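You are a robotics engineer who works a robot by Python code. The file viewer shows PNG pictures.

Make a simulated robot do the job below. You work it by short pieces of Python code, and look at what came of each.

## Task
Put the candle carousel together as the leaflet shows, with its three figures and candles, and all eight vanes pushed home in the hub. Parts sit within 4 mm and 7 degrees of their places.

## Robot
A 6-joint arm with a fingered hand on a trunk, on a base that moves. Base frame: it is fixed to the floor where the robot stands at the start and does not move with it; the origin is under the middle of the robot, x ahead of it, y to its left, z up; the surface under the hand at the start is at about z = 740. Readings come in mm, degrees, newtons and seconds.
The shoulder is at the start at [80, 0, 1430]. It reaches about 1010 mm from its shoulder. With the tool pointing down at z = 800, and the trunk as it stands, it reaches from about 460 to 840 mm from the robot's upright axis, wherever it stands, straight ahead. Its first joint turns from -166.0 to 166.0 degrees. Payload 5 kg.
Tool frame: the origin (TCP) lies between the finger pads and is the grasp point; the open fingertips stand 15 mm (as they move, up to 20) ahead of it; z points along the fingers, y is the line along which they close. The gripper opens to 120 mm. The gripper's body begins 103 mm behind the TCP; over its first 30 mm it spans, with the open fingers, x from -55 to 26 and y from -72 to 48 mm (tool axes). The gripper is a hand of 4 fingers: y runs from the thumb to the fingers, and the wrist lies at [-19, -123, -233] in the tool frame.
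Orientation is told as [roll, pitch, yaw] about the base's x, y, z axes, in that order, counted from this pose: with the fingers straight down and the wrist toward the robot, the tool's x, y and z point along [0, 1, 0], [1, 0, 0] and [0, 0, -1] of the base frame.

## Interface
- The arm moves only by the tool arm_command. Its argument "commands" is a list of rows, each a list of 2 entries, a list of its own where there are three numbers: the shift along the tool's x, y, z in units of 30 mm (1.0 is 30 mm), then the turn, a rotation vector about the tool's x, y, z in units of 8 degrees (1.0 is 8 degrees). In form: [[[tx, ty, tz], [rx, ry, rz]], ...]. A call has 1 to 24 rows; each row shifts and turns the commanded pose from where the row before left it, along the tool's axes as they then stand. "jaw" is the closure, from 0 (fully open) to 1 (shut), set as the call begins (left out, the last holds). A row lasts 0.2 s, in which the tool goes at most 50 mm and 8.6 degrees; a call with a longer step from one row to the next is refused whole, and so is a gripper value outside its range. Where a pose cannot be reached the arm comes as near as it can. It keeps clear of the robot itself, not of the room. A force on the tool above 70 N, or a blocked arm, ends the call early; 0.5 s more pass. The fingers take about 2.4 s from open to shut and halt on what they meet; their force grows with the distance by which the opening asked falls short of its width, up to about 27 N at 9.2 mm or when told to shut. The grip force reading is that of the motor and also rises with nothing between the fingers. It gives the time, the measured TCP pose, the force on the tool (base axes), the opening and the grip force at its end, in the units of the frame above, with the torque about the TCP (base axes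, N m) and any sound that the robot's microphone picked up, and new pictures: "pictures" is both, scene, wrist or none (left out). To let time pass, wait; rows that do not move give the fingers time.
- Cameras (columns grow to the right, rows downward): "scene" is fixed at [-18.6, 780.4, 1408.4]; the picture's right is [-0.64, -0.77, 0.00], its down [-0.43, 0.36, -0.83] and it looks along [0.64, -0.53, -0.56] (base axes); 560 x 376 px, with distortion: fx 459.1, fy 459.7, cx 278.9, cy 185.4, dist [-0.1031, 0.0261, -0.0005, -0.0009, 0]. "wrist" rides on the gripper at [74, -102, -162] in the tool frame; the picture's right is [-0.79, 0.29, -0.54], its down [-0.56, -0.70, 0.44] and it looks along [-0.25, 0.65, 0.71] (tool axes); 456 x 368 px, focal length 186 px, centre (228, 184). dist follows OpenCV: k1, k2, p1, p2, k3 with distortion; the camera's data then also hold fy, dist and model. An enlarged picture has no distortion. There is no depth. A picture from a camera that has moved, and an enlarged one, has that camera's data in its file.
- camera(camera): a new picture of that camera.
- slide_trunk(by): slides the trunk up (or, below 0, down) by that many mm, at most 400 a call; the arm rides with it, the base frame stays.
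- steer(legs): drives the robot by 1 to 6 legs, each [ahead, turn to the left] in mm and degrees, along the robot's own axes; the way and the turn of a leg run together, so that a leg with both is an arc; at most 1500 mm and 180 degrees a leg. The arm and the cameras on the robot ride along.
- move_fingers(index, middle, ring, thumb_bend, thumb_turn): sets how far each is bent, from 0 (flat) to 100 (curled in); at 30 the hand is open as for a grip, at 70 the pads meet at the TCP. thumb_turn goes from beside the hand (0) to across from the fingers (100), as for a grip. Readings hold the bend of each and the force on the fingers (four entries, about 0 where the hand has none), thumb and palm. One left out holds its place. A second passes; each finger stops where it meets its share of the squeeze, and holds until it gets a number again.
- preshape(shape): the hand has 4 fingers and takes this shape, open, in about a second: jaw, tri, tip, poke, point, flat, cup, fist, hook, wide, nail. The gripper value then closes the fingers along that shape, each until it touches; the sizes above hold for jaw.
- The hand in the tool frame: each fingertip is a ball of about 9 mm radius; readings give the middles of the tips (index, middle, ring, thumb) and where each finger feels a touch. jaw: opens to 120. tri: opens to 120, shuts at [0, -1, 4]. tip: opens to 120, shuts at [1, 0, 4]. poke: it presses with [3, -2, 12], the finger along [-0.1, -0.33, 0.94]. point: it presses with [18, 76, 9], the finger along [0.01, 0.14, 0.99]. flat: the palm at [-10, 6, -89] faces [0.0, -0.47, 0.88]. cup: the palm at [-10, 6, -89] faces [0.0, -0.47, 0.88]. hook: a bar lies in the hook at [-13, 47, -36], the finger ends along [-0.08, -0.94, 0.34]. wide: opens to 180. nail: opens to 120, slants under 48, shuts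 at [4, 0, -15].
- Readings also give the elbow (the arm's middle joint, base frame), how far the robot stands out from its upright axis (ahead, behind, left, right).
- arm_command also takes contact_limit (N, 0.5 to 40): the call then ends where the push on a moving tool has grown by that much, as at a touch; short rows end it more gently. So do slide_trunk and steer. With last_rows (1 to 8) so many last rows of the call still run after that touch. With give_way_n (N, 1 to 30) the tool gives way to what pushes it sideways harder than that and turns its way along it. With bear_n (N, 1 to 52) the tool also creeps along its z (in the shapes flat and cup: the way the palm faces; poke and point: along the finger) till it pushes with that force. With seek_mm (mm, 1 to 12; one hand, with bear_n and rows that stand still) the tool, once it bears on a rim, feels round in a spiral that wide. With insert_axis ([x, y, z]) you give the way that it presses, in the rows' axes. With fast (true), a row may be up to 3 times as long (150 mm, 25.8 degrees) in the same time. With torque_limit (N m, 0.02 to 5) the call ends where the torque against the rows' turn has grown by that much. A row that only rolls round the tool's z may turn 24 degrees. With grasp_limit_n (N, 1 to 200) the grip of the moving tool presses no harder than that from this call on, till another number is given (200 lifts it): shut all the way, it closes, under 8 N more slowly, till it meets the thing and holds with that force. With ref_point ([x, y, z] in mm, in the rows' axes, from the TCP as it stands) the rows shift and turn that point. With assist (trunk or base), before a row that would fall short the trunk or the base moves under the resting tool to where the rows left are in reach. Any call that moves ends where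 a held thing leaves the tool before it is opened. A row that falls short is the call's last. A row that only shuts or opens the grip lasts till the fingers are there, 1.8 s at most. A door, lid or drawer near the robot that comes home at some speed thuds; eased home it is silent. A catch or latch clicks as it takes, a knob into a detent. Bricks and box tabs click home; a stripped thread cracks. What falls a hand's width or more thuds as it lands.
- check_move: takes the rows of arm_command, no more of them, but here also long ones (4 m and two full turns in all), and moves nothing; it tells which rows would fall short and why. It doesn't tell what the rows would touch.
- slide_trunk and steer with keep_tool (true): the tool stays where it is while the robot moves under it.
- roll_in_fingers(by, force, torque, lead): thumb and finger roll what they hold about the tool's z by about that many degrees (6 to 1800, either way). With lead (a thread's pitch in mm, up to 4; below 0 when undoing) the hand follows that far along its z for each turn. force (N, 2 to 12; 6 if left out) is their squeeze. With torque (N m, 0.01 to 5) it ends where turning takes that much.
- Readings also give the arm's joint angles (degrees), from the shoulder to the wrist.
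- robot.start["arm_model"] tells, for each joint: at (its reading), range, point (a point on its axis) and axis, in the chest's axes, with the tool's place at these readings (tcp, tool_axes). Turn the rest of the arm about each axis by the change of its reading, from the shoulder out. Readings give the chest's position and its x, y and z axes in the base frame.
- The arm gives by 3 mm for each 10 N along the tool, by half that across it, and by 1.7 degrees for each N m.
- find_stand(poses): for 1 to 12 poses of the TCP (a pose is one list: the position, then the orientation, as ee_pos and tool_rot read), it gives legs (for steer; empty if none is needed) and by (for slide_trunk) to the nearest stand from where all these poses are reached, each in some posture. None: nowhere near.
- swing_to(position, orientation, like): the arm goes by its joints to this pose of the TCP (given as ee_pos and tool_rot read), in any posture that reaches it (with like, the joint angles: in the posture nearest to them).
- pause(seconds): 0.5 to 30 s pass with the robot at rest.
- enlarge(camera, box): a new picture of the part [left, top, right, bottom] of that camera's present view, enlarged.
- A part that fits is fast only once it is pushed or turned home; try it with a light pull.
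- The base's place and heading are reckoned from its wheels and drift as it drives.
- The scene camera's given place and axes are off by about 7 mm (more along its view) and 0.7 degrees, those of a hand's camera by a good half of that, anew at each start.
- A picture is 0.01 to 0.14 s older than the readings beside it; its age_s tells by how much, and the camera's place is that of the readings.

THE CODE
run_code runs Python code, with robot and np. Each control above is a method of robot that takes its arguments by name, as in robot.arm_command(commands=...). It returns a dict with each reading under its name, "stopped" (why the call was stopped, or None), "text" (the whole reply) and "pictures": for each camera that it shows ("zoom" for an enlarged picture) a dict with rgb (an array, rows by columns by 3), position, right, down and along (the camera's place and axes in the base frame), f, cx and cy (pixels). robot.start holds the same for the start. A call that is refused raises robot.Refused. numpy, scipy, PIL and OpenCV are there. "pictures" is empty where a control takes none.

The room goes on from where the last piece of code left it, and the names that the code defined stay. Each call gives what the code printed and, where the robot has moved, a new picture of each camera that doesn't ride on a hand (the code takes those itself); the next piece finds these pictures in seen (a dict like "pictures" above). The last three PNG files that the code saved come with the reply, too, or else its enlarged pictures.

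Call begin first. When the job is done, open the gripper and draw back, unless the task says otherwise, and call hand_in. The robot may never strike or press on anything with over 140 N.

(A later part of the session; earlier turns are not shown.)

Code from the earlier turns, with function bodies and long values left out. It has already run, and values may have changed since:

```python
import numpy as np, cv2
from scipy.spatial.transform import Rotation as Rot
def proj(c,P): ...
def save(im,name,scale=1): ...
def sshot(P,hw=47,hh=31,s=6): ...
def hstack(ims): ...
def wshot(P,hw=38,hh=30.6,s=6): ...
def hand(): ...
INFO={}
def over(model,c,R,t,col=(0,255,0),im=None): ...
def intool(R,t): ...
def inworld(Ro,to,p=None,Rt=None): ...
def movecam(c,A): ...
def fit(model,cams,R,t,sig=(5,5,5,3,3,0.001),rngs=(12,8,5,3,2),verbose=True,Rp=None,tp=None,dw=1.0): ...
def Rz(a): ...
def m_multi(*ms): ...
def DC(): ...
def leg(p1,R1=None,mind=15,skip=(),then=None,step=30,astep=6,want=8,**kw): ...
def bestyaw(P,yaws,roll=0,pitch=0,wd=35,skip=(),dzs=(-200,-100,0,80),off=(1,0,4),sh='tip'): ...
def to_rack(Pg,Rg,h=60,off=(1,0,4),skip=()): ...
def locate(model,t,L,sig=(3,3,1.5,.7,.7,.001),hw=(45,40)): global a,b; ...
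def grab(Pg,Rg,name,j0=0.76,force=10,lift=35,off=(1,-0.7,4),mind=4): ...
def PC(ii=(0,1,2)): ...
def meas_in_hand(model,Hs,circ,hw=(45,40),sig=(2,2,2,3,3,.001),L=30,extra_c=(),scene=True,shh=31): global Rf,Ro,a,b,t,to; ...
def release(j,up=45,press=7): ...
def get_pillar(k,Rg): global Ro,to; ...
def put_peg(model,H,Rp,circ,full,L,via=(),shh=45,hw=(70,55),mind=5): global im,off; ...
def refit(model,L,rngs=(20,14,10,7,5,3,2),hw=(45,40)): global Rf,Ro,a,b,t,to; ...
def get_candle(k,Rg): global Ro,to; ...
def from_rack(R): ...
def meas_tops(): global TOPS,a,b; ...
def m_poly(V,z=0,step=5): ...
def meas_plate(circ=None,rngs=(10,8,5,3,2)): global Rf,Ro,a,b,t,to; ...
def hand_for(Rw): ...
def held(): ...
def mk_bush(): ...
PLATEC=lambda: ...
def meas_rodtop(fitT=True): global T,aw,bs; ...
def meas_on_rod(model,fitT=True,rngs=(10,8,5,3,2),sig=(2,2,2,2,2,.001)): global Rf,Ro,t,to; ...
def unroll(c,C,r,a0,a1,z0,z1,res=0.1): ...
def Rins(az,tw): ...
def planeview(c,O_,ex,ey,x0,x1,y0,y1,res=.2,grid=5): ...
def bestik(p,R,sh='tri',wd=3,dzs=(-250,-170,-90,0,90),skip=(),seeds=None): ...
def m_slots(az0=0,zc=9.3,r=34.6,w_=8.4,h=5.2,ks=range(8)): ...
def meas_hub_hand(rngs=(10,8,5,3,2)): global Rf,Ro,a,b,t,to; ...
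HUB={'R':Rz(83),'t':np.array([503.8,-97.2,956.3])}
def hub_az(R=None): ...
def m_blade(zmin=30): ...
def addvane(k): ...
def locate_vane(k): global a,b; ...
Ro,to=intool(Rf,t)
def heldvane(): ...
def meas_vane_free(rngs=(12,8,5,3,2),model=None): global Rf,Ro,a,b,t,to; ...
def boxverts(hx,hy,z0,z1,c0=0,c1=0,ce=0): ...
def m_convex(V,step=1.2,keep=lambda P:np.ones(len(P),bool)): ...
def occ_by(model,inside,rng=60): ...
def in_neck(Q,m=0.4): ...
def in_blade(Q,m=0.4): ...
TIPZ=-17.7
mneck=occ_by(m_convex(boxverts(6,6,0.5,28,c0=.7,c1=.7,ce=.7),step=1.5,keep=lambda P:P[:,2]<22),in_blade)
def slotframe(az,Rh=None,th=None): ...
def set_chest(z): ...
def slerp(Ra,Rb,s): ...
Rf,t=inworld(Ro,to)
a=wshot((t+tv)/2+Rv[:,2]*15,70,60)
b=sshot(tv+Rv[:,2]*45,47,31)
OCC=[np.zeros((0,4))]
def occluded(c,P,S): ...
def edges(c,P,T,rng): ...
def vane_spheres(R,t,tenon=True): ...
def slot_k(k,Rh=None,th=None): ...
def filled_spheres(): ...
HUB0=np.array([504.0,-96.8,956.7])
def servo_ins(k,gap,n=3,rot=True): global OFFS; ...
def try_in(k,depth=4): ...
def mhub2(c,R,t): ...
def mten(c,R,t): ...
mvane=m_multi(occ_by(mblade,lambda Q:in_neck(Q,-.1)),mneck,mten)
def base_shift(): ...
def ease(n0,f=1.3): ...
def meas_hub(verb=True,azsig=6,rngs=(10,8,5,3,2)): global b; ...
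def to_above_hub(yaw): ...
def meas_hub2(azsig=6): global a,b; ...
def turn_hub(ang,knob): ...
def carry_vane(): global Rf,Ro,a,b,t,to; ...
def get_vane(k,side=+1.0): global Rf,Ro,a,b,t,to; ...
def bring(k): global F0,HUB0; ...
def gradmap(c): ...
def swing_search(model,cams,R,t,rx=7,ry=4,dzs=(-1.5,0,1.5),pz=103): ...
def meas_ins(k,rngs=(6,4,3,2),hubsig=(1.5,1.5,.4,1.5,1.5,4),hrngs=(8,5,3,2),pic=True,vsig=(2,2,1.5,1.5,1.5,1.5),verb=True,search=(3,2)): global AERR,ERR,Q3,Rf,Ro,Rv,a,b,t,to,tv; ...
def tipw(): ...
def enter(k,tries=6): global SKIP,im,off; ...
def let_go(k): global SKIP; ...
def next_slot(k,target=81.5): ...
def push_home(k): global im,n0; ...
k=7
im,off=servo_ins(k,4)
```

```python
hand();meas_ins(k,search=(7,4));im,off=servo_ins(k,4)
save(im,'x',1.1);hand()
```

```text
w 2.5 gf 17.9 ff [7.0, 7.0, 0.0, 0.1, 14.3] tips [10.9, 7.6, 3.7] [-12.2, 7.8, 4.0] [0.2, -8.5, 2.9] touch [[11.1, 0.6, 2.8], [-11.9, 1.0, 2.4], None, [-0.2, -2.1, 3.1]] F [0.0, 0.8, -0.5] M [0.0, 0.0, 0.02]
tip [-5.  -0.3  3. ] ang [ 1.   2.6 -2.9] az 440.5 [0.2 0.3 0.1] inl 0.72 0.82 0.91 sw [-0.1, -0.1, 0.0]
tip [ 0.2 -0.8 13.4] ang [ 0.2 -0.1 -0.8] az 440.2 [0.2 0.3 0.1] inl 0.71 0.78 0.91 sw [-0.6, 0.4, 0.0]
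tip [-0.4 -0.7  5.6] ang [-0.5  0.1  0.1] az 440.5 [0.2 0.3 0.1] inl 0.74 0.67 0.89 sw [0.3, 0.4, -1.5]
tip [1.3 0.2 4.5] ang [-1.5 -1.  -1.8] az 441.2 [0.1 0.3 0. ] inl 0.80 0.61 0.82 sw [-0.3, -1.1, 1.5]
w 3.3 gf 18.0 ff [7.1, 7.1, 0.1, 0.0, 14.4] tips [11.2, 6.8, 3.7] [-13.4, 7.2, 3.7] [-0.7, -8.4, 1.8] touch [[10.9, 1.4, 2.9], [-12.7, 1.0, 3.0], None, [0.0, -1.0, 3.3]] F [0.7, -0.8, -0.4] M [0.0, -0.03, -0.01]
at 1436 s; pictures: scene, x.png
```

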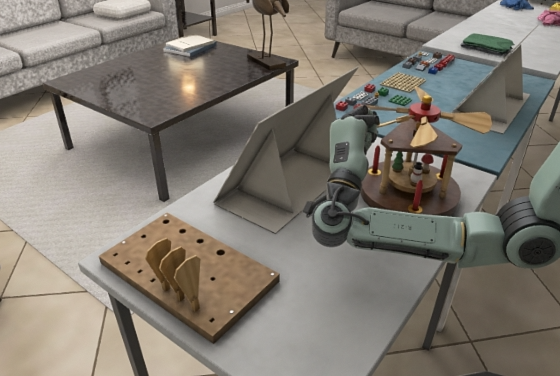

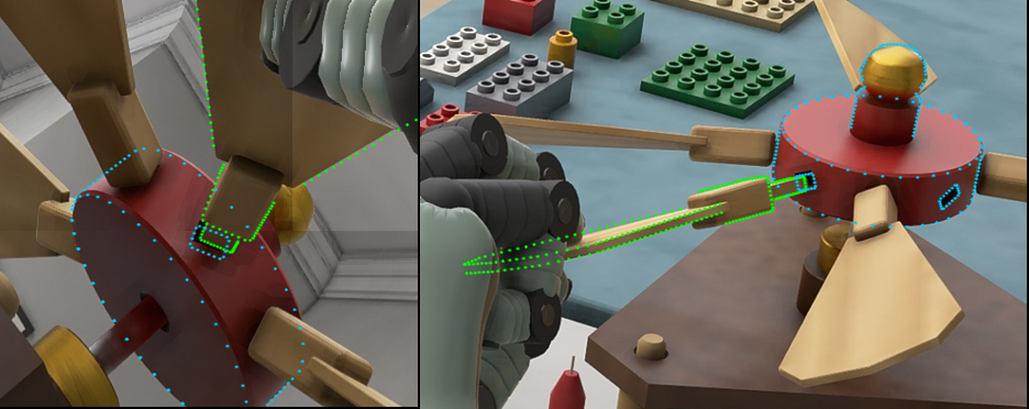

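```python
if enter(k): print(push_home(k))
save(im,'x',1.1)
```

```text
tip [-0.1  1.  -3.3] ang [-0.8 -1.8 -0. ] az 441.8 [0.  0.3 0. ] inl 0.82 0.68 0.81 sw [2.1, -0.8, 0.0]
  try 0 stop False F [-0.2  0.3 -0.3]
  depth -7.0 F [-0.  -0.1 -0.3] ang [-1.2 -4.8  0.3] hub [ 0.1  0.7 -0. ] inl 0.91
  depth -8.5 F [-0.3 -0.2  0.3] ang [-1.8 -4.6  0.5] hub [-1.4 -2.   0.2] inl 0.84
  depth -15.2 F [-0.2 -0.2  0.1] ang [-3.7 -6.3  2.8] hub [0.3 0.4 0. ] inl 0.91
  depth -13.5 F [-0.3 -0.3  0. ] ang [-0.8 -1.6  2.5] hub [ 0.6 -0.1  0.1] inl 0.84
  depth -12.7 F [-0.5 -0.2  0.1] ang [-0.4 -1.5  1.7] hub [-0.2 -1.7  0.3] inl 0.86
  depth -14.5 F [-0.4  0.1  1.8] ang [-0.1 -1.5  1.2] hub [-1.2 -2.8  0.3] inl 0.89
  depth -14.7 F [-0.4  0.3  4.2] ang [-0.2 -1.3  1.4] hub [-1.4 -3.1  0.4] inl 0.87
(np.float64(4.215732163117726), np.float64(-14.667243508382228))
at 1449 s; pictures: scene, x.png
```

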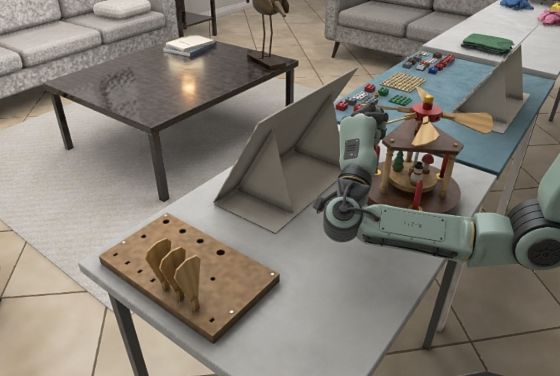

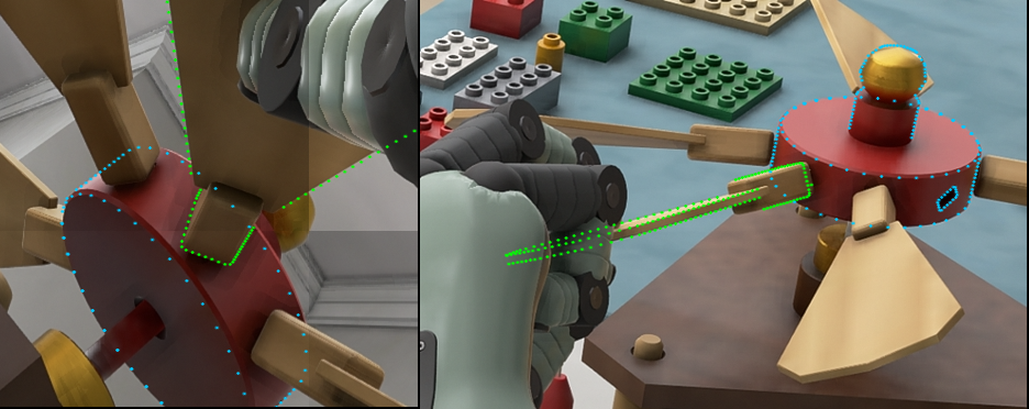

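```python
Rv,tv=slot_k(k)
A=wshot(tv,22,22);B=sshot(tv,22,16)
print(A['rgb'].shape,B['rgb'].shape)
import cv2
save(hstack([cv2.resize(A['rgb'],None,fx=2.5,fy=2.5,interpolation=cv2.INTER_CUBIC),cv2.resize(B['rgb'],None,fx=3,fy=3,interpolation=cv2.INTER_CUBIC)]),'x')
```

```text
(264, 264, 3) (192, 264, 3)
at 1449 s; pictures: x.png
```

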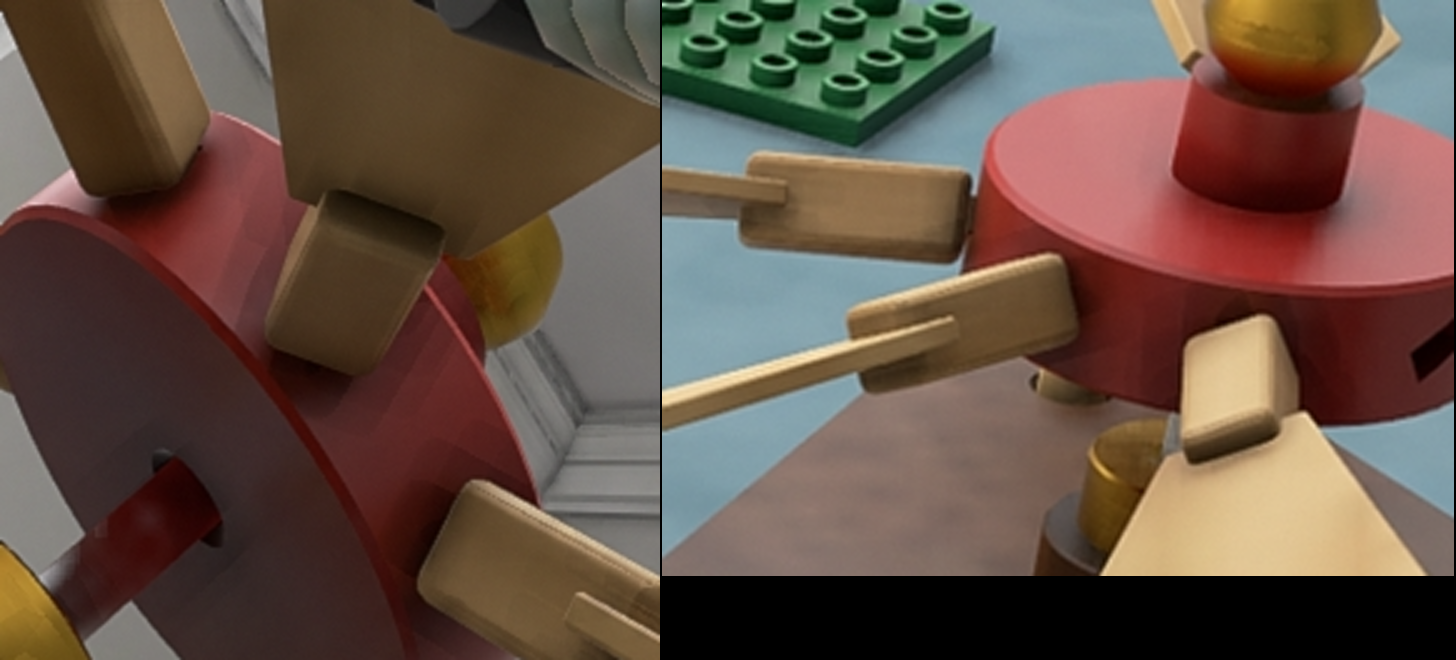

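```python
print(TIPZ)
for i in range(3): im=meas_ins(k,hrngs=(12,8,5,3,2))
save(im,'x',1.4)
```

```text
-17.7
tip [  0.    0.9 -14.7] ang [-0.2 -1.4  1.4] az 441.3 [-1.6 -3.   0.3] inl 0.80 0.72 0.88 sw [0.3, -0.2, -1.5]
tip [ -0.    0.9 -14.6] ang [-0.2 -1.5  1.5] az 441.4 [-1.5 -3.1  0.4] inl 0.78 0.71 0.86 sw [-0.3, 0.1, 0.0]
tip [  0.1   0.9 -14.6] ang [-0.2 -1.3  1.3] az 441.2 [-1.6 -3.1  0.3] inl 0.76 0.72 0.86 sw [0.3, -0.2, -1.5]
at 1449 s; pictures: x.png
```

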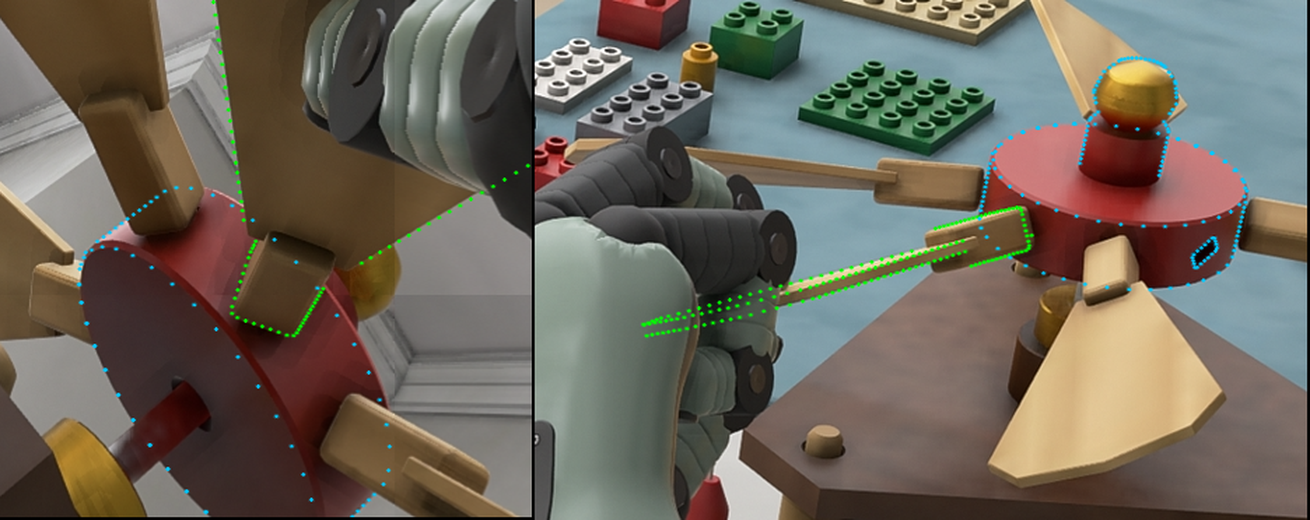

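```python
def depth_scene(k,b,ang=(0,0,0),starts=(0,1.5,3,4.5)):
    Rk,tk=slot_k(k);out=[]
    for s in starts:
        R0=Rk@Rot.from_rotvec(ang,degrees=True).as_matrix()
        R1,t1=fit(mneck,[b],R0,tk+Rk[:,2]*s,sig=(.25,.25,3,.8,.8,.8),dw=.6,verbose=False,rngs=(4,3,2))
        out.append(((Rk.T@(t1-tk)).round(1).tolist(),round(INFO['inl'],2)))
    return out
print(depth_scene(7,b,AERR))
print(depth_scene(6,b))
print(HUB['t'],HUB['R'][:2,2]*57.3)
```

```text
[([-0.1, 0.8, 1.1], 0.96), ([0.0, -0.1, 1.1], 0.84), ([0.1, -0.1, 1.2], 0.8), ([0.1, -0.1, 3.0], 0.71)]
[([0.0, 0.1, 0.3], 0.84), ([0.0, 0.1, 1.4], 0.86), ([0.0, 0.0, 2.5], 0.75), ([0.0, 0.1, 3.9], 0.89)]
[ 501.37 -105.28  957.24] [-0.43 -0.26]
at 1449 s; pictures: none, as the robot has not moved
```

```python
im=let_go(k);save(im,'y',.7)
save(next_slot(1),'x',.8)
```

```text
eased to 0.35387541718758
hub [ 503.96 -101.97  956.85] az 125.2 lean [-0.04  0.89] inl 0.82
trunk 110 chest 1422.2
trunk 70 chest 1491.9
trunk 35 chest 1527.4
hub [ 503.7  -101.8   956.86] az 125.3 lean [-0.07  1.12] inl 0.82 by wrist [ 502.51 -104.09  957.55] 0.65
w 13.7 gf 5.0 ff [1.7, 3.4, 0.0, 0.1, 4.6] tips [11.4, 11.5, 5.4] [-11.4, 16.1, 5.1] [0.4, -20.5, 3.1] touch [[5.8, 6.3, 4.0], [-8.6, 8.9, 3.5], None, [-1.9, -11.8, 3.0]] F [0.4, -0.4, 0.3] M [0.01, 0.0, -0.01]
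turned None [0.0, -0.6, -53.4] [ 0.37 -0.13 -0.51]
w 14.8 gf 5.7 ff [1.8, 4.0, 0.0, 0.0, 5.2] tips [11.8, 10.5, 5.3] [-12.4, 16.0, 4.4] [-0.1, -18.2, 3.2] touch [[5.9, 6.1, 3.0], [-8.7, 9.2, 3.8], None, [-2.5, -11.7, 3.3]] F [0.7, 0.8, 0.3] M [0.02, 0.01, 0.01]
hub [ 502.23 -101.36  956.88] az 37.4 lean [ 1.05 -0.09] inl 0.73 by wrist [ 501.39 -102.01  958.72] 0.58
at 1489 s; pictures: scene, y.png, x.png
```

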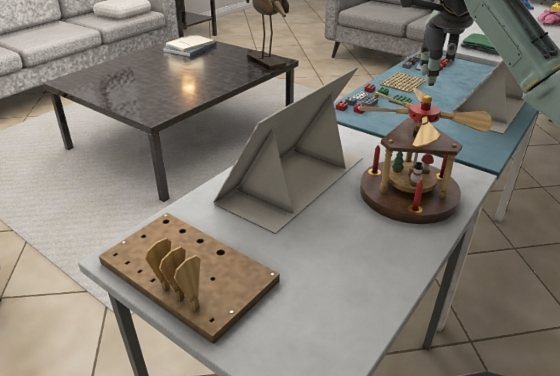

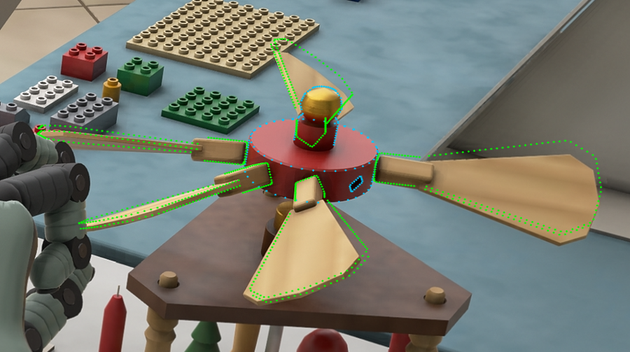

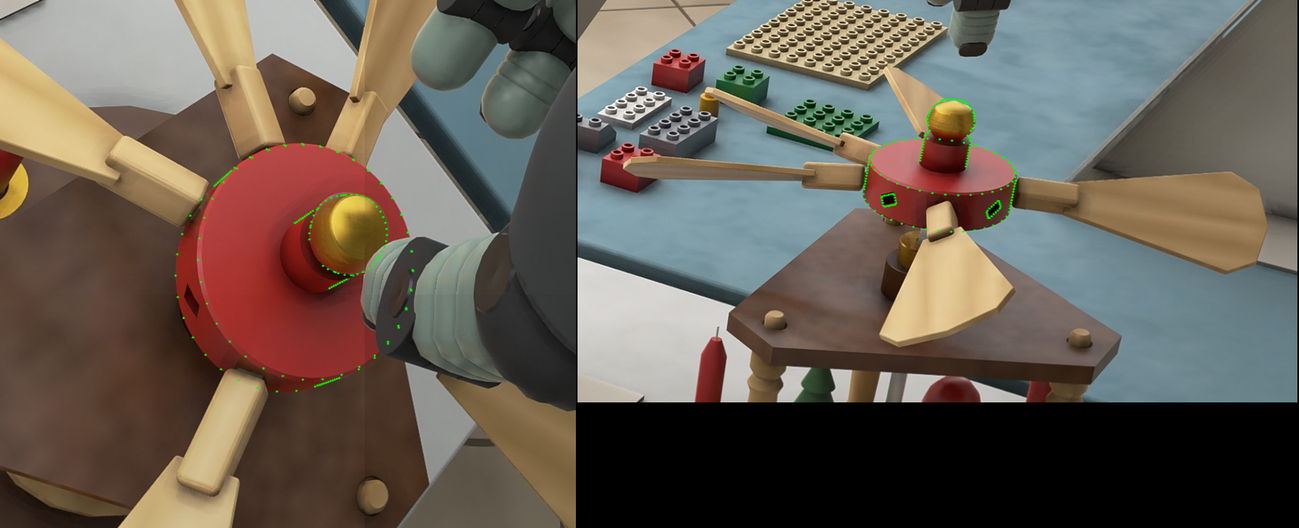

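```python
save(get_vane(3),'y',.6)
```

```text
top by scene [-3.16  0.64 -0.12] 0.86 by wrist [-2.08 -0.08  0.59] 0.61
w 0.1 gf 18.2 ff [8.5, 7.0, 0.0, 0.0, 15.5] tips [10.3, 7.2, 5.0] [-11.4, 8.2, 3.6] [1.1, -8.9, 3.2] touch [[10.0, 1.3, 3.4], [-11.6, 2.0, 3.2], None, [0.0, -2.3, 3.3]] F [-0.1, 0.2, -0.2] M [0.01, 0.0, -0.05]
trunk -160 chest 1371.5
inl 0.81 [-29.72  -7.07  98.31] [  2.88 161.04   7.68]
w 0.4 gf 17.8 ff [7.7, 7.1, 0.1, 0.1, 14.7] tips [11.6, 8.4, 3.9] [-11.1, 8.0, 5.0] [1.0, -8.7, 2.6] touch [[12.3, 1.5, 3.6], [-11.0, 1.5, 4.2], None, [0.8, -2.7, 2.7]] F [-0.1, 0.3, 0.4] M [0.0, 0.01, 0.0]
at 1517 s; pictures: scene, y.png
```

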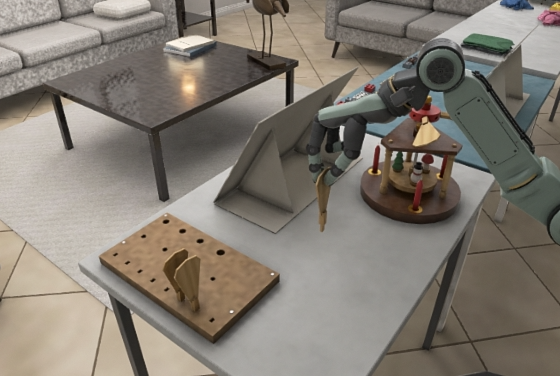

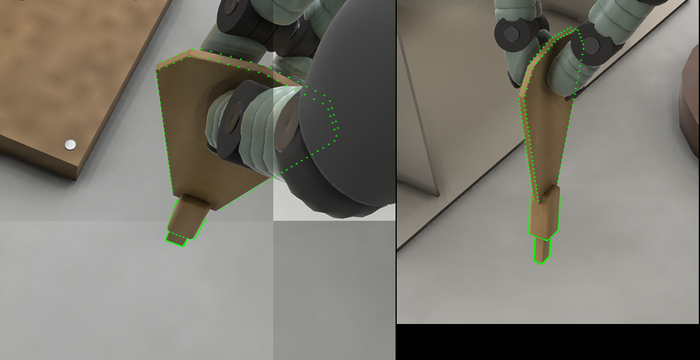

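```python
k=1
im=bring(k); meas_ins(k,search=(7,4)); im,off=servo_ins(k,4)
save(im,'x',1.1)
```

```text
hub [ 502.58 -102.07  956.84] az 37.9 lean [ 0.44 -0.06] inl 0.85
tip [ 3.4 -3.3 32.1] ang [-0.4 -1.   3.1] az 82.3 [-0.2  0.7 -0. ] inl 0.72 0.65 0.78 sw [-2.1, -1.7, 1.5]
tip [ 3.5 -3.2 32. ] ang [-0.4 -0.9  3.6] az 82.3 [-0.4  0.7 -0. ] inl 0.73 0.64 0.71 sw [-0.1, 0.2, 0.0]
tip [-0.2 -0.  11.1] ang [ 0.7  0.5 -0.7] az 82.2 [-0.3  0.7 -0. ] inl 0.71 0.54 0.76 sw [0.6, 1.9, 1.5]
tip [-1.1  0.5  6.9] ang [-0.6 -0.2  0.1] az 82.3 [-0.3  0.6 -0. ] inl 0.71 0.48 0.74 sw [-0.9, -1.1, 0.0]
tip [-1.6  1.5  3.9] ang [ 1.5 -1.  -1.7] az 82.6 [-0.2  0.7 -0. ] inl 0.75 0.62 0.81 sw [2.7, -1.1, -1.5]
at 1534 s; pictures: scene, x.png
```

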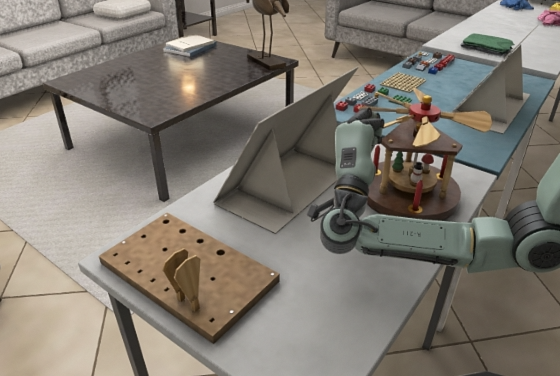

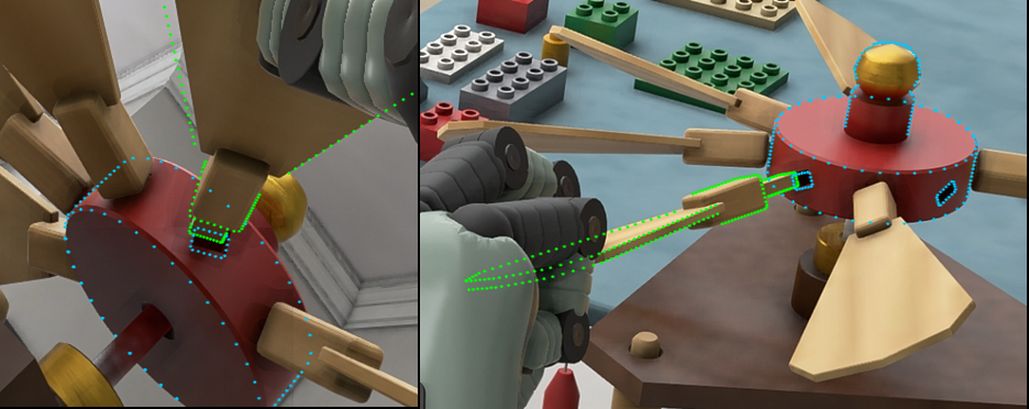

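```python
def meas_ins(k,rngs=(6,4,3,2),hubsig=(1.5,1.5,.4,1.5,1.5,4),hrngs=(8,5,3,2),pic=True,vsig=(2,2,1.5,1.5,1.5,1.5),verb=True,search=(4,2.5)):
    "vane in the frame of slot k: tip offset (along the slot's long side, short side, outward) and turn errors"
    global a,b,Rf,t,Ro,to,Rv,tv,ERR,AERR,Q3
    Rf,t=inworld(Ro,to);Rv,tv=slot_k(k)
    a=wshot(tv+Rv[:,2]*28,66,56);b=sshot(tv+Rv[:,2]*40,46,31)
    OCC[0]=np.vstack([vane_spheres(Rf,t),filled_spheres()])
    HUB['R'],HUB['t']=fit(mhub2,[b],HUB['R'],HUB['t'],sig=hubsig,dw=.4,verbose=False,rngs=hrngs,Rp=Rz(hub_az()),tp=HUB0);i1=INFO['inl']
    best=None
    for dx,dy in [(0,0),(1.5,0),(-1.5,0),(0,1.5),(0,-1.5),(1.5,1.5),(-1.5,1.5),(1.5,-1.5),(-1.5,-1.5)]:
        t0=HUB['t']+a['right']*dx+a['down']*dy
        R_,t_=fit(mhub2,[a],HUB['R'],t0,sig=(2,2,2,.8,.8,.8),dw=.5,verbose=False,rngs=(10,7,5,3,2) if dx==dy==0 else (6,4,3,2),tp=HUB['t'])
        s=INFO['inl']*INFO['n']
        if best is None or s>best[0]: best=(s,INFO['inl'],R_,t_)
    _,i2,Rw,tw=best
    dR=Rw@HUB['R'].T;a=movecam(a,(dR,tw,HUB['t']));A=a['A']
    OCC[0]=filled_spheres()
    Rf,t=A[0].T@Rf,A[0].T@(t-A[1])+A[2]
    Rf,t,sw=swing_search(mvane,[a,b],Rf,t,*search)
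    Rf,t=fit(mvane,[a,b],Rf,t,sig=vsig,dw=.4,verbose=False,rngs=rngs);i3=INFO['inl']
    if i3>0.7: Ro,to=intool(A[0]@Rf,A[0]@(t-A[2])+A[1])
    loc=m_multi(mneck,mten);Rl,tl=fit(loc,[a,b],Rf,t,sig=(.6,.6,.6,.2,.2,.2),dw=.6,verbose=False,rngs=(4,3,2));t=tl
    OCC[0]=np.zeros((0,4));Rv,tv=slot_k(k);Q3=(i1,i2,i3)
    ERR=Rv.T@(t+Rf[:,2]*TIPZ-tv);AERR=Rot.from_matrix(Rv.T@Rf).as_rotvec(degrees=True)
    if verb: print('tip',ERR.round(1),'ang',AERR.round(1),'az %.1f'%(hub_az()+45*k),(HUB['t']-HUB0).round(1),'inl %.2f %.2f %.2f'%Q3,'sw',[float(x) for x in sw],'wr',(tw-HUB['t']).round(1))
    if not pic: return
    ia=over(mhub2,a,HUB['R'],HUB['t'],col=(0,200,255),im=over(mvane,a,Rf,t));ib=over(mhub2,b,HUB['R'],HUB['t'],col=(0,200,255),im=over(mvane,b,Rf,t))
    u,v=proj(a,tv).astype(int);return hstack([ia[max(0,v-220):v+150,max(0,u-190):u+190],ib])
import time
t0=time.time()
im=meas_ins(k,search=(7,4));im=meas_ins(k,rngs=(14,10,6,4,3,2));print(time.time()-t0)
save(im,'x',1.4)
```

```text
tip [-1.8  1.5  3.2] ang [ 1.6 -1.1 -1.3] az 82.5 [-0.4  0.7 -0.1] inl 0.73 0.90 0.81 sw [0.5, -0.1, -1.5] wr [-0.9 -0.8 -0.2]
tip [-2.1  1.5  3.2] ang [ 1.1 -0.4 -1.7] az 82.8 [-0.3  0.7 -0.1] inl 0.80 0.86 0.81 sw [0.2, -0.1, 0.0] wr [-0.9 -0.9 -0.2]
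11.321331024169922
at 1534 s; pictures: x.png
```

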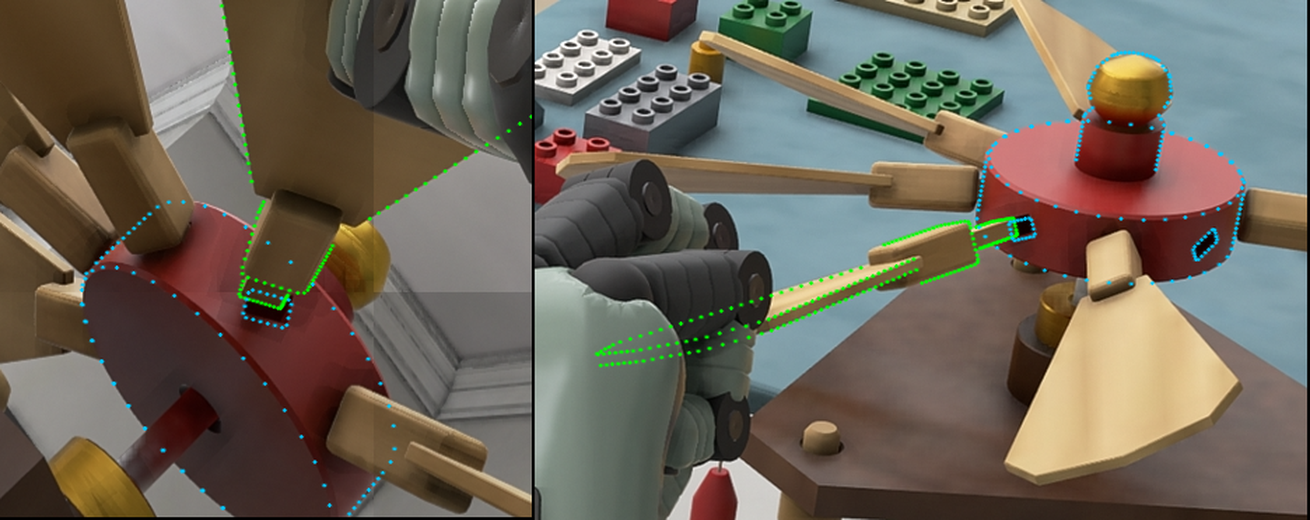

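```python
im,off=servo_ins(k,4,n=2)
if Q3[2]>0.7 and enter(k): print(push_home(k))
save(im,'x',1.1)
```

```text
tip [ 1.7 -0.4  8.9] ang [-0.1  1.1 -0.3] az 82.2 [-0.4  0.6 -0. ] inl 0.72 0.84 0.90 sw [-1.3, 0.2, 1.5] wr [-0.9  1.7 -1.6]
tip [ 0.9 -0.4  4.2] ang [-1.  -0.9 -2.2] az 82.9 [-0.3  0.7 -0.1] inl 0.80 0.86 0.88 sw [-0.4, 0.5, 0.0] wr [-0.1  0.3 -2.2]
tip [-0.   0.9 -3.1] ang [-1.9 -1.5 -2.5] az 84.5 [-0.7  0.5 -0.1] inl 0.83 0.89 0.87 sw [0.5, 0.2, -1.5] wr [-0.6 -0.4 -1.9]
  try 0 stop False F [-0.3 -0.1  0.4]
  depth -7.4 F [-0.3  0.  -0. ] ang [-2.2 -1.7 -1.4] hub [-0.1  0.6 -0. ] inl 0.85
  depth -9.5 F [0.2 0.1 0.7] ang [-2.6 -2.4 -2.9] hub [-0.3 -0.3  0.1] inl 0.92
  depth -13.2 F [-0.3  0.1  0.5] ang [-1.7 -1.8 -1.3] hub [-0.3 -0.6  0.1] inl 0.84
  depth -14.6 F [-0.5  0.1  0.5] ang [-1.7 -1.8 -1.1] hub [-0.7 -1.2  0.2] inl 0.84
  depth -15.7 F [-0.2 -0.  -0.2] ang [-2.5 -2.4 -2.5] hub [-0.7 -1.1  0.1] inl 0.90
  depth -16.9 F [-0.3 -0.2  0.2] ang [-2.2 -2.3 -2.6] hub [-0.9 -1.4  0.2] inl 0.85
  depth -16.9 F [-0.2 -0.4  0.3] ang [-2.2 -2.3 -2.5] hub [-0.9 -1.3  0.2] inl 0.89
  depth -17.0 F [-0.2  0.   0.7] ang [-1.8 -2.2 -2.5] hub [-1.1 -2.5  0.3] inl 0.86
  depth -17.1 F [-0.4  0.3  2.7] ang [-1.4 -1.4 -2. ] hub [-1.1 -3.   0.4] inl 0.87
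(np.float64(2.7457745995941627), np.float64(-17.10361847643682))
at 1552 s; pictures: scene, x.png
```

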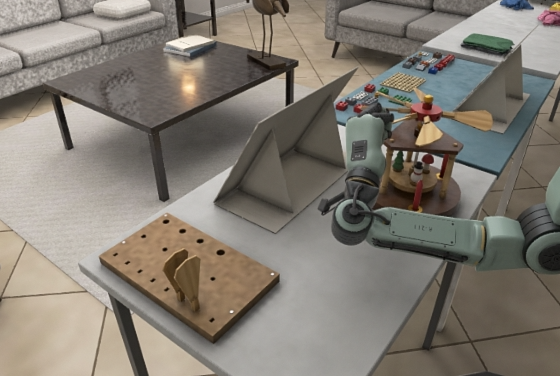

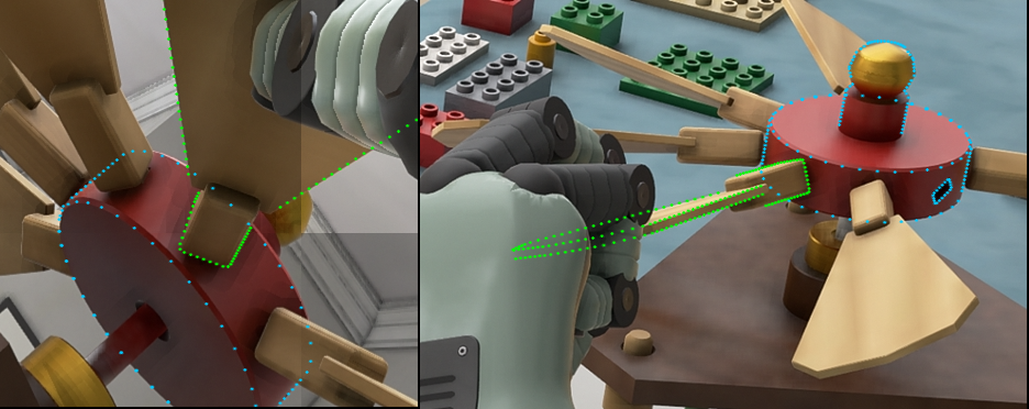

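```python
im=let_go(k);save(im,'y',.7)
save(next_slot(3),'x',.8)
```

```text
eased to 1.6131778549048474
hub [ 503.3  -101.83  956.83] az 38.3 lean [1.48 1.09] inl 0.72
trunk 110 chest 1423.6
trunk 70 chest 1491.2
trunk 35 chest 1527.2
hub [ 503.12 -101.81  956.86] az 37.9 lean [1.83 1.42] inl 0.77 by wrist [ 501.06 -103.89  957.93] 0.72
w 15.0 gf 5.9 ff [3.3, 2.4, 0.1, 0.1, 4.7] tips [10.9, 14.9, 4.5] [-11.6, 16.9, 3.8] [-0.5, -18.3, 3.1] touch [[5.7, 10.8, 4.7], [-6.0, 11.1, 3.8], None, [-1.7, -10.0, 3.3]] F [0.7, 0.5, 0.0] M [0.03, 0.0, -0.03]
turned None [-0.1, 0.3, -56.8] [0.23 0.2  0.09]
w 14.3 gf 5.9 ff [3.6, 2.8, 0.0, 0.0, 5.0] tips [10.9, 14.9, 4.5] [-11.3, 17.3, 5.0] [-0.3, -17.6, 3.0] touch [[5.9, 9.5, 5.9], [-6.7, 11.1, 4.7], None, [-1.7, -9.3, 2.7]] F [1.1, 0.5, 0.6] M [-0.02, -0.01, 0.04]
hub [ 503.11 -101.5   956.94] az -52.1 lean [ 0.88 -1.36] inl 0.76 by wrist [ 503.8  -103.24  958.34] 0.67
at 1589 s; pictures: scene, y.png, x.png
```

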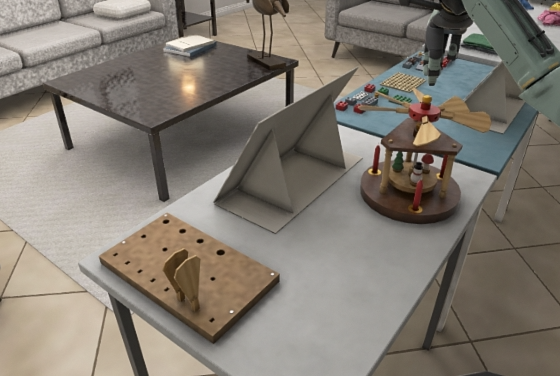

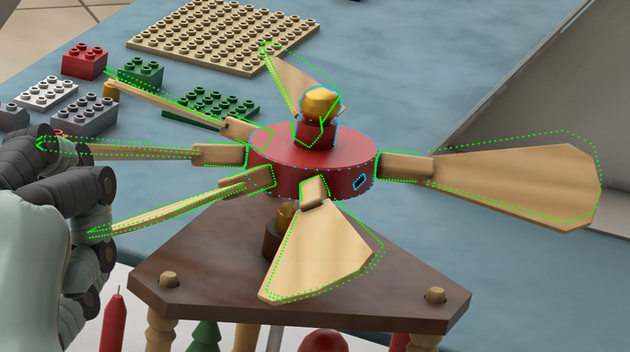

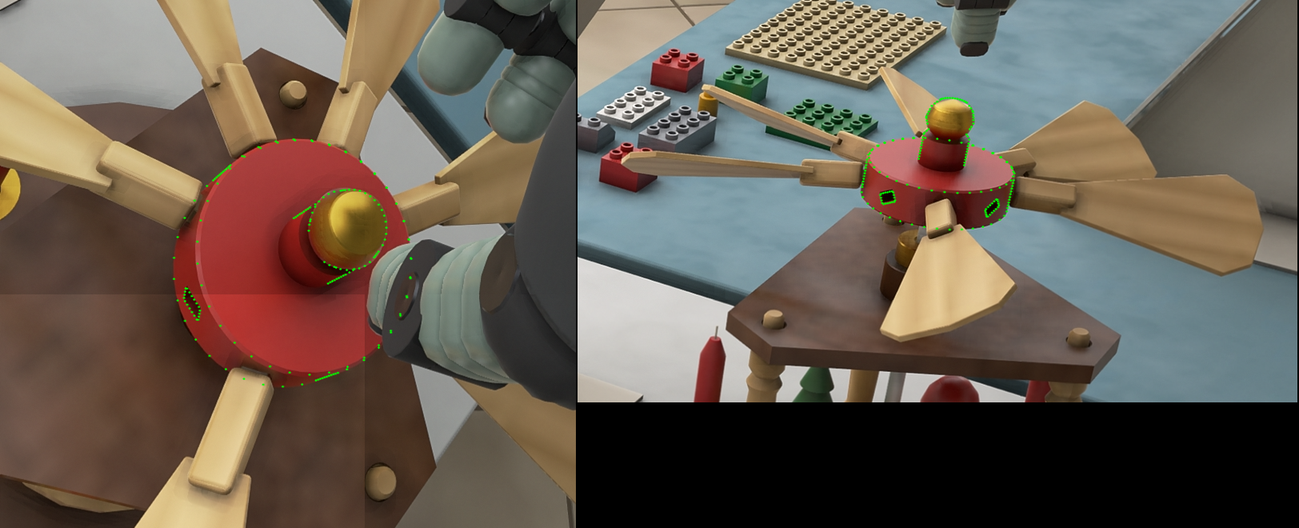

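```python
save(get_vane(2),'y',.6)
```

```text
top by scene [-0.38 -3.48 -0.02] 0.80 by wrist [-2.14 -5.65 -0.2 ] 1.00
w 2.3 gf 18.1 ff [7.5, 7.8, 0.0, 0.0, 15.2] tips [12.4, 8.9, 4.1] [-12.9, 7.7, 4.2] [-0.4, -8.0, 3.5] touch [[11.9, 2.0, 4.3], [-11.3, 1.9, 4.3], None, [-0.3, -1.2, 2.7]] F [0.3, -0.5, -0.4] M [-0.01, 0.0, 0.02]
trunk -160 chest 1367.6
inl 0.71 [-33.23  -6.07  98.27] [ -1.04 158.79   6.39]
w 0.9 gf 17.7 ff [6.9, 8.0, 0.0, 0.0, 14.7] tips [10.7, 9.2, 3.9] [-12.9, 7.7, 4.2] [-0.4, -8.0, 3.5] touch [[10.6, 3.1, 3.6], [-10.7, 2.6, 3.4], None, [-1.1, -1.1, 3.8]] F [-1.2, 0.3, 0.5] M [-0.05, 0.01, 0.0]
at 1619 s; pictures: scene, y.png
```

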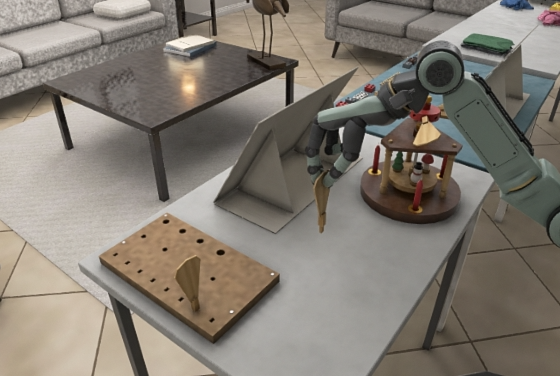

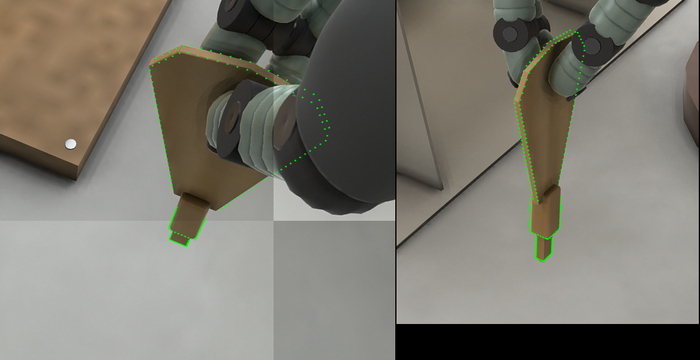

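```python
k=3
im=bring(k); meas_ins(k,search=(7,4)); im,off=servo_ins(k,4)
save(im,'x',1.1)
```

```text
hub [ 503.61 -102.63  956.86] az -51.7 lean [ 0.35 -0.37] inl 0.82
tip [-2.4 -1.8 28.7] ang [ 1.5 -1.6  1.6] az 83.1 [-0.1  0.9 -0. ] inl 0.80 0.72 0.78 sw [-1.0, 0.2, 1.5] wr [-0.1  1.2 -1.9]
tip [-2.3 -1.5 27.9] ang [ 1.5 -1.4  1.3] az 83.2 [-0.2  0.9 -0. ] inl 0.78 0.75 0.89 sw [-0.1, -0.1, 0.0] wr [-0.1  2.2 -2.2]
tip [ 0.7 -1.5 13.5] ang [-0.4 -0.  -0. ] az 83.1 [-0.1  0.8 -0. ] inl 0.76 0.80 0.80 sw [-0.1, 0.8, 0.0] wr [-0.4  0.6 -2.5]
tip [ 1.8 -0.   7.8] ang [-0.8 -0.2 -0.5] az 83.5 [-0.2  0.8 -0.1] inl 0.83 0.89 0.87 sw [-0.1, -1.0, 1.5] wr [-0.8  1.  -1.3]
tip [-0.7 -0.9  5. ] ang [-0.8  1.1 -0.7] az 83.5 [-0.1  0.8 -0. ] inl 0.84 0.89 0.81 sw [0.2, 0.8, 1.5] wr [-1.3  2.6 -1.2]
at 1635 s; pictures: scene, x.png
```

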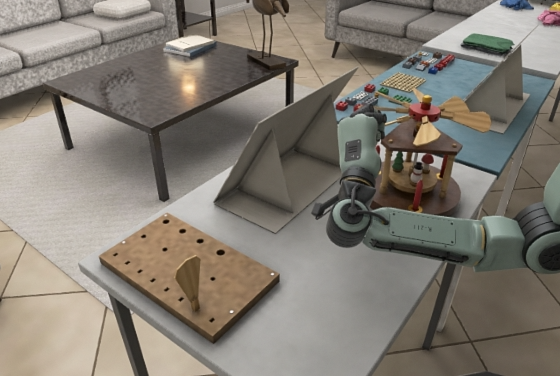

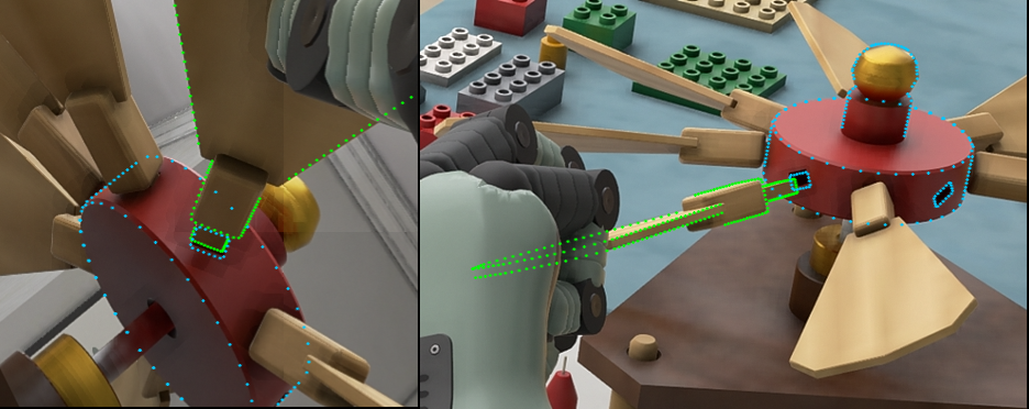

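```python
if enter(k): print(push_home(k))
save(im,'x',1.1)
```

```text
tip [-0.5  1.  -3.6] ang [-0.9  0.5 -1.4] az 83.9 [-0.2  0.7 -0.1] inl 0.82 0.88 0.87 sw [-0.7, 0.5, -1.5] wr [ 0.1  0.8 -3.3]
  try 0 stop False F [ 0.2 -0.4 -0.3]
  depth -7.2 F [-0.1 -0.1 -0. ] ang [-0.   0.9  0. ] hub [-0.2  0.7 -0.1] inl 0.84
  depth -10.2 F [-0.1 -0.2 -0.2] ang [-0.5  1.  -1.1] hub [-0.1  0.8 -0.1] inl 0.92
  depth -14.7 F [ 0.  -0.2  0.4] ang [-0.6  0.7 -1.6] hub [-0.1  0.7 -0.1] inl 0.92
  depth -16.6 F [-0.3  0.2  0.1] ang [-0.6  0.5 -1.7] hub [-0.2  0.4 -0. ] inl 0.91
  depth -16.7 F [-0.  -0.1  0.3] ang [-0.7  0.5 -1.7] hub [-0.3  0.5 -0. ] inl 0.91
  depth -16.8 F [-0.2 -0.1  0.1] ang [-0.7  0.5 -1.7] hub [-0.3  0.1  0. ] inl 0.89
  depth -17.2 F [0.2 0.1 0.2] ang [ 0.2  0.  -0. ] hub [-0.2 -0.6  0.1] inl 0.81
  depth -17.0 F [ 0.  -0.2  1.5] ang [-1.6  0.2 -2.3] hub [-0.4 -1.7  0.3] inl 0.89
(np.float64(1.4596491336612814), np.float64(-17.04525900916314))
at 1648 s; pictures: scene, x.png
```

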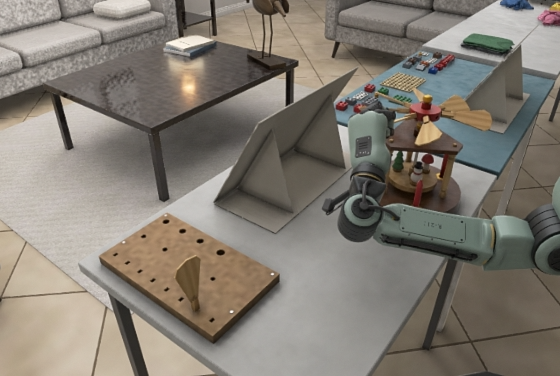

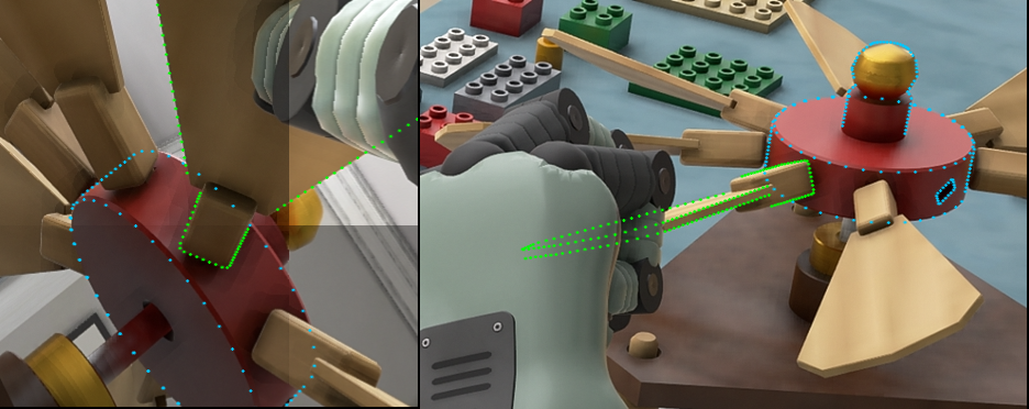

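```python
im=let_go(k);save(im,'y',.7)
save(next_slot(5,target=80.5),'x',.8)
```

```text
eased to 1.4069362409350346
hub [ 503.49 -102.13  956.82] az -51.1 lean [ 1.24 -0.37] inl 0.81
trunk 110 chest 1423.3
trunk 70 chest 1493.3
trunk 35 chest 1527.5
hub [ 503.62 -102.16  956.85] az -51.2 lean [ 1.56 -0.47] inl 0.82 by wrist [ 501.44 -105.15  957.83] 0.71
w 15.3 gf 4.4 ff [1.4, 3.5, 0.0, 0.0, 4.6] tips [10.1, 14.4, 3.5] [-11.8, 13.6, 4.7] [-0.6, -19.1, 4.4] touch [[5.4, 9.6, 4.7], [-7.8, 8.9, 5.2], None, [-0.5, -11.4, 2.7]] F [0.5, -0.2, -0.8] M [0.01, 0.02, 0.01]
turned None [0.2, -0.1, -58.4] [-0.01 -0.09  0.26]
w 14.6 gf 6.3 ff [2.1, 5.0, 0.1, 0.0, 6.1] tips [11.1, 14.4, 5.5] [-11.8, 13.6, 4.7] [-0.3, -19.0, 3.3] touch [[5.4, 8.3, 3.6], [-7.2, 9.1, 4.4], None, [-1.0, -10.9, 4.0]] F [0.9, -0.4, -0.5] M [0.05, 0.01, -0.02]
hub [ 503.56 -101.69  956.86] az -144.6 lean [-0.55 -1.64] inl 0.81 by wrist [ 503.25 -101.93  957.89] 0.71
at 1685 s; pictures: scene, y.png, x.png
```

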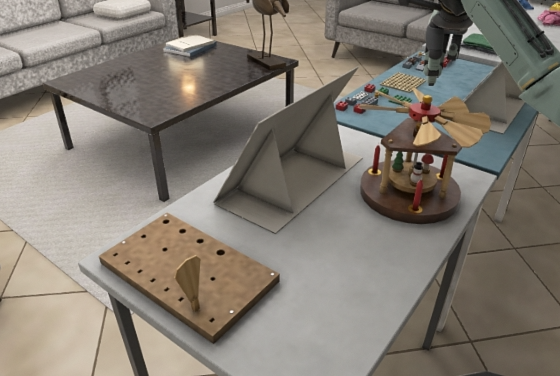

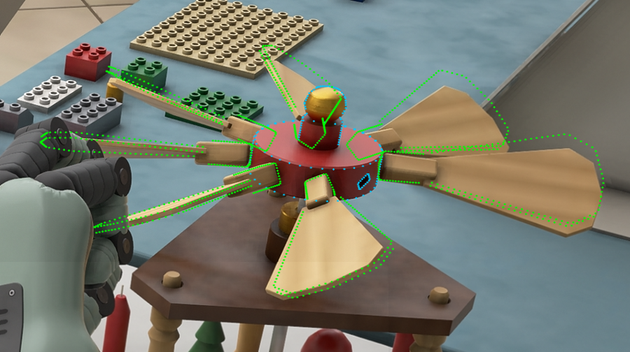

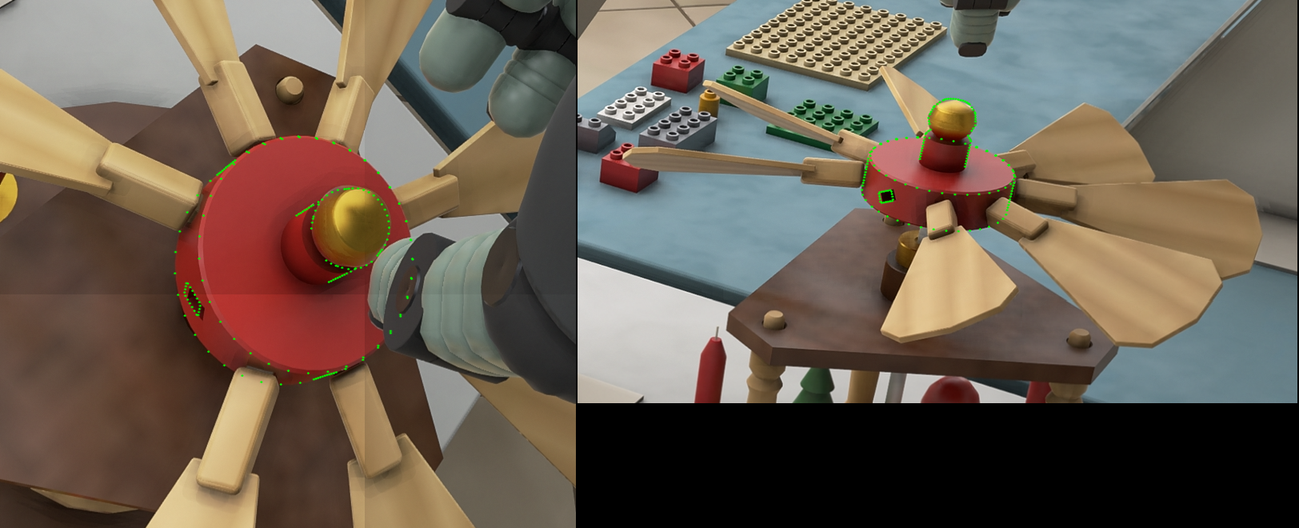

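```python
save(get_vane(1),'y',.6)
```

```text
top by scene [ 0.85  0.77 -0.  ] 0.78 by wrist [ 2.39 -0.34  0.48] 0.70
w 0.2 gf 18.3 ff [7.3, 8.2, 0.0, 0.0, 15.6] tips [11.4, 8.5, 4.2] [-12.6, 6.4, 4.1] [-0.7, -8.6, 2.9] touch [[11.1, 1.9, 4.3], [-11.3, 1.2, 4.0], None, [0.6, -1.8, 4.0]] F [0.1, 0.5, -0.4] M [-0.01, 0.01, 0.02]
trunk -160 chest 1371.0
inl 0.68 [-34.94 -10.76 100.82] [ -1.89 159.55   8.49]
w 0.2 gf 18.1 ff [7.5, 8.0, 0.0, 0.0, 15.5] tips [11.4, 8.5, 4.2] [-12.6, 6.4, 4.1] [-0.7, -8.6, 2.9] touch [[11.1, 2.0, 4.4], [-11.3, 1.4, 4.7], None, [-0.7, -2.8, 3.8]] F [-0.1, 0.3, -0.5] M [0.02, 0.02, -0.01]
at 1714 s; pictures: scene, y.png
```

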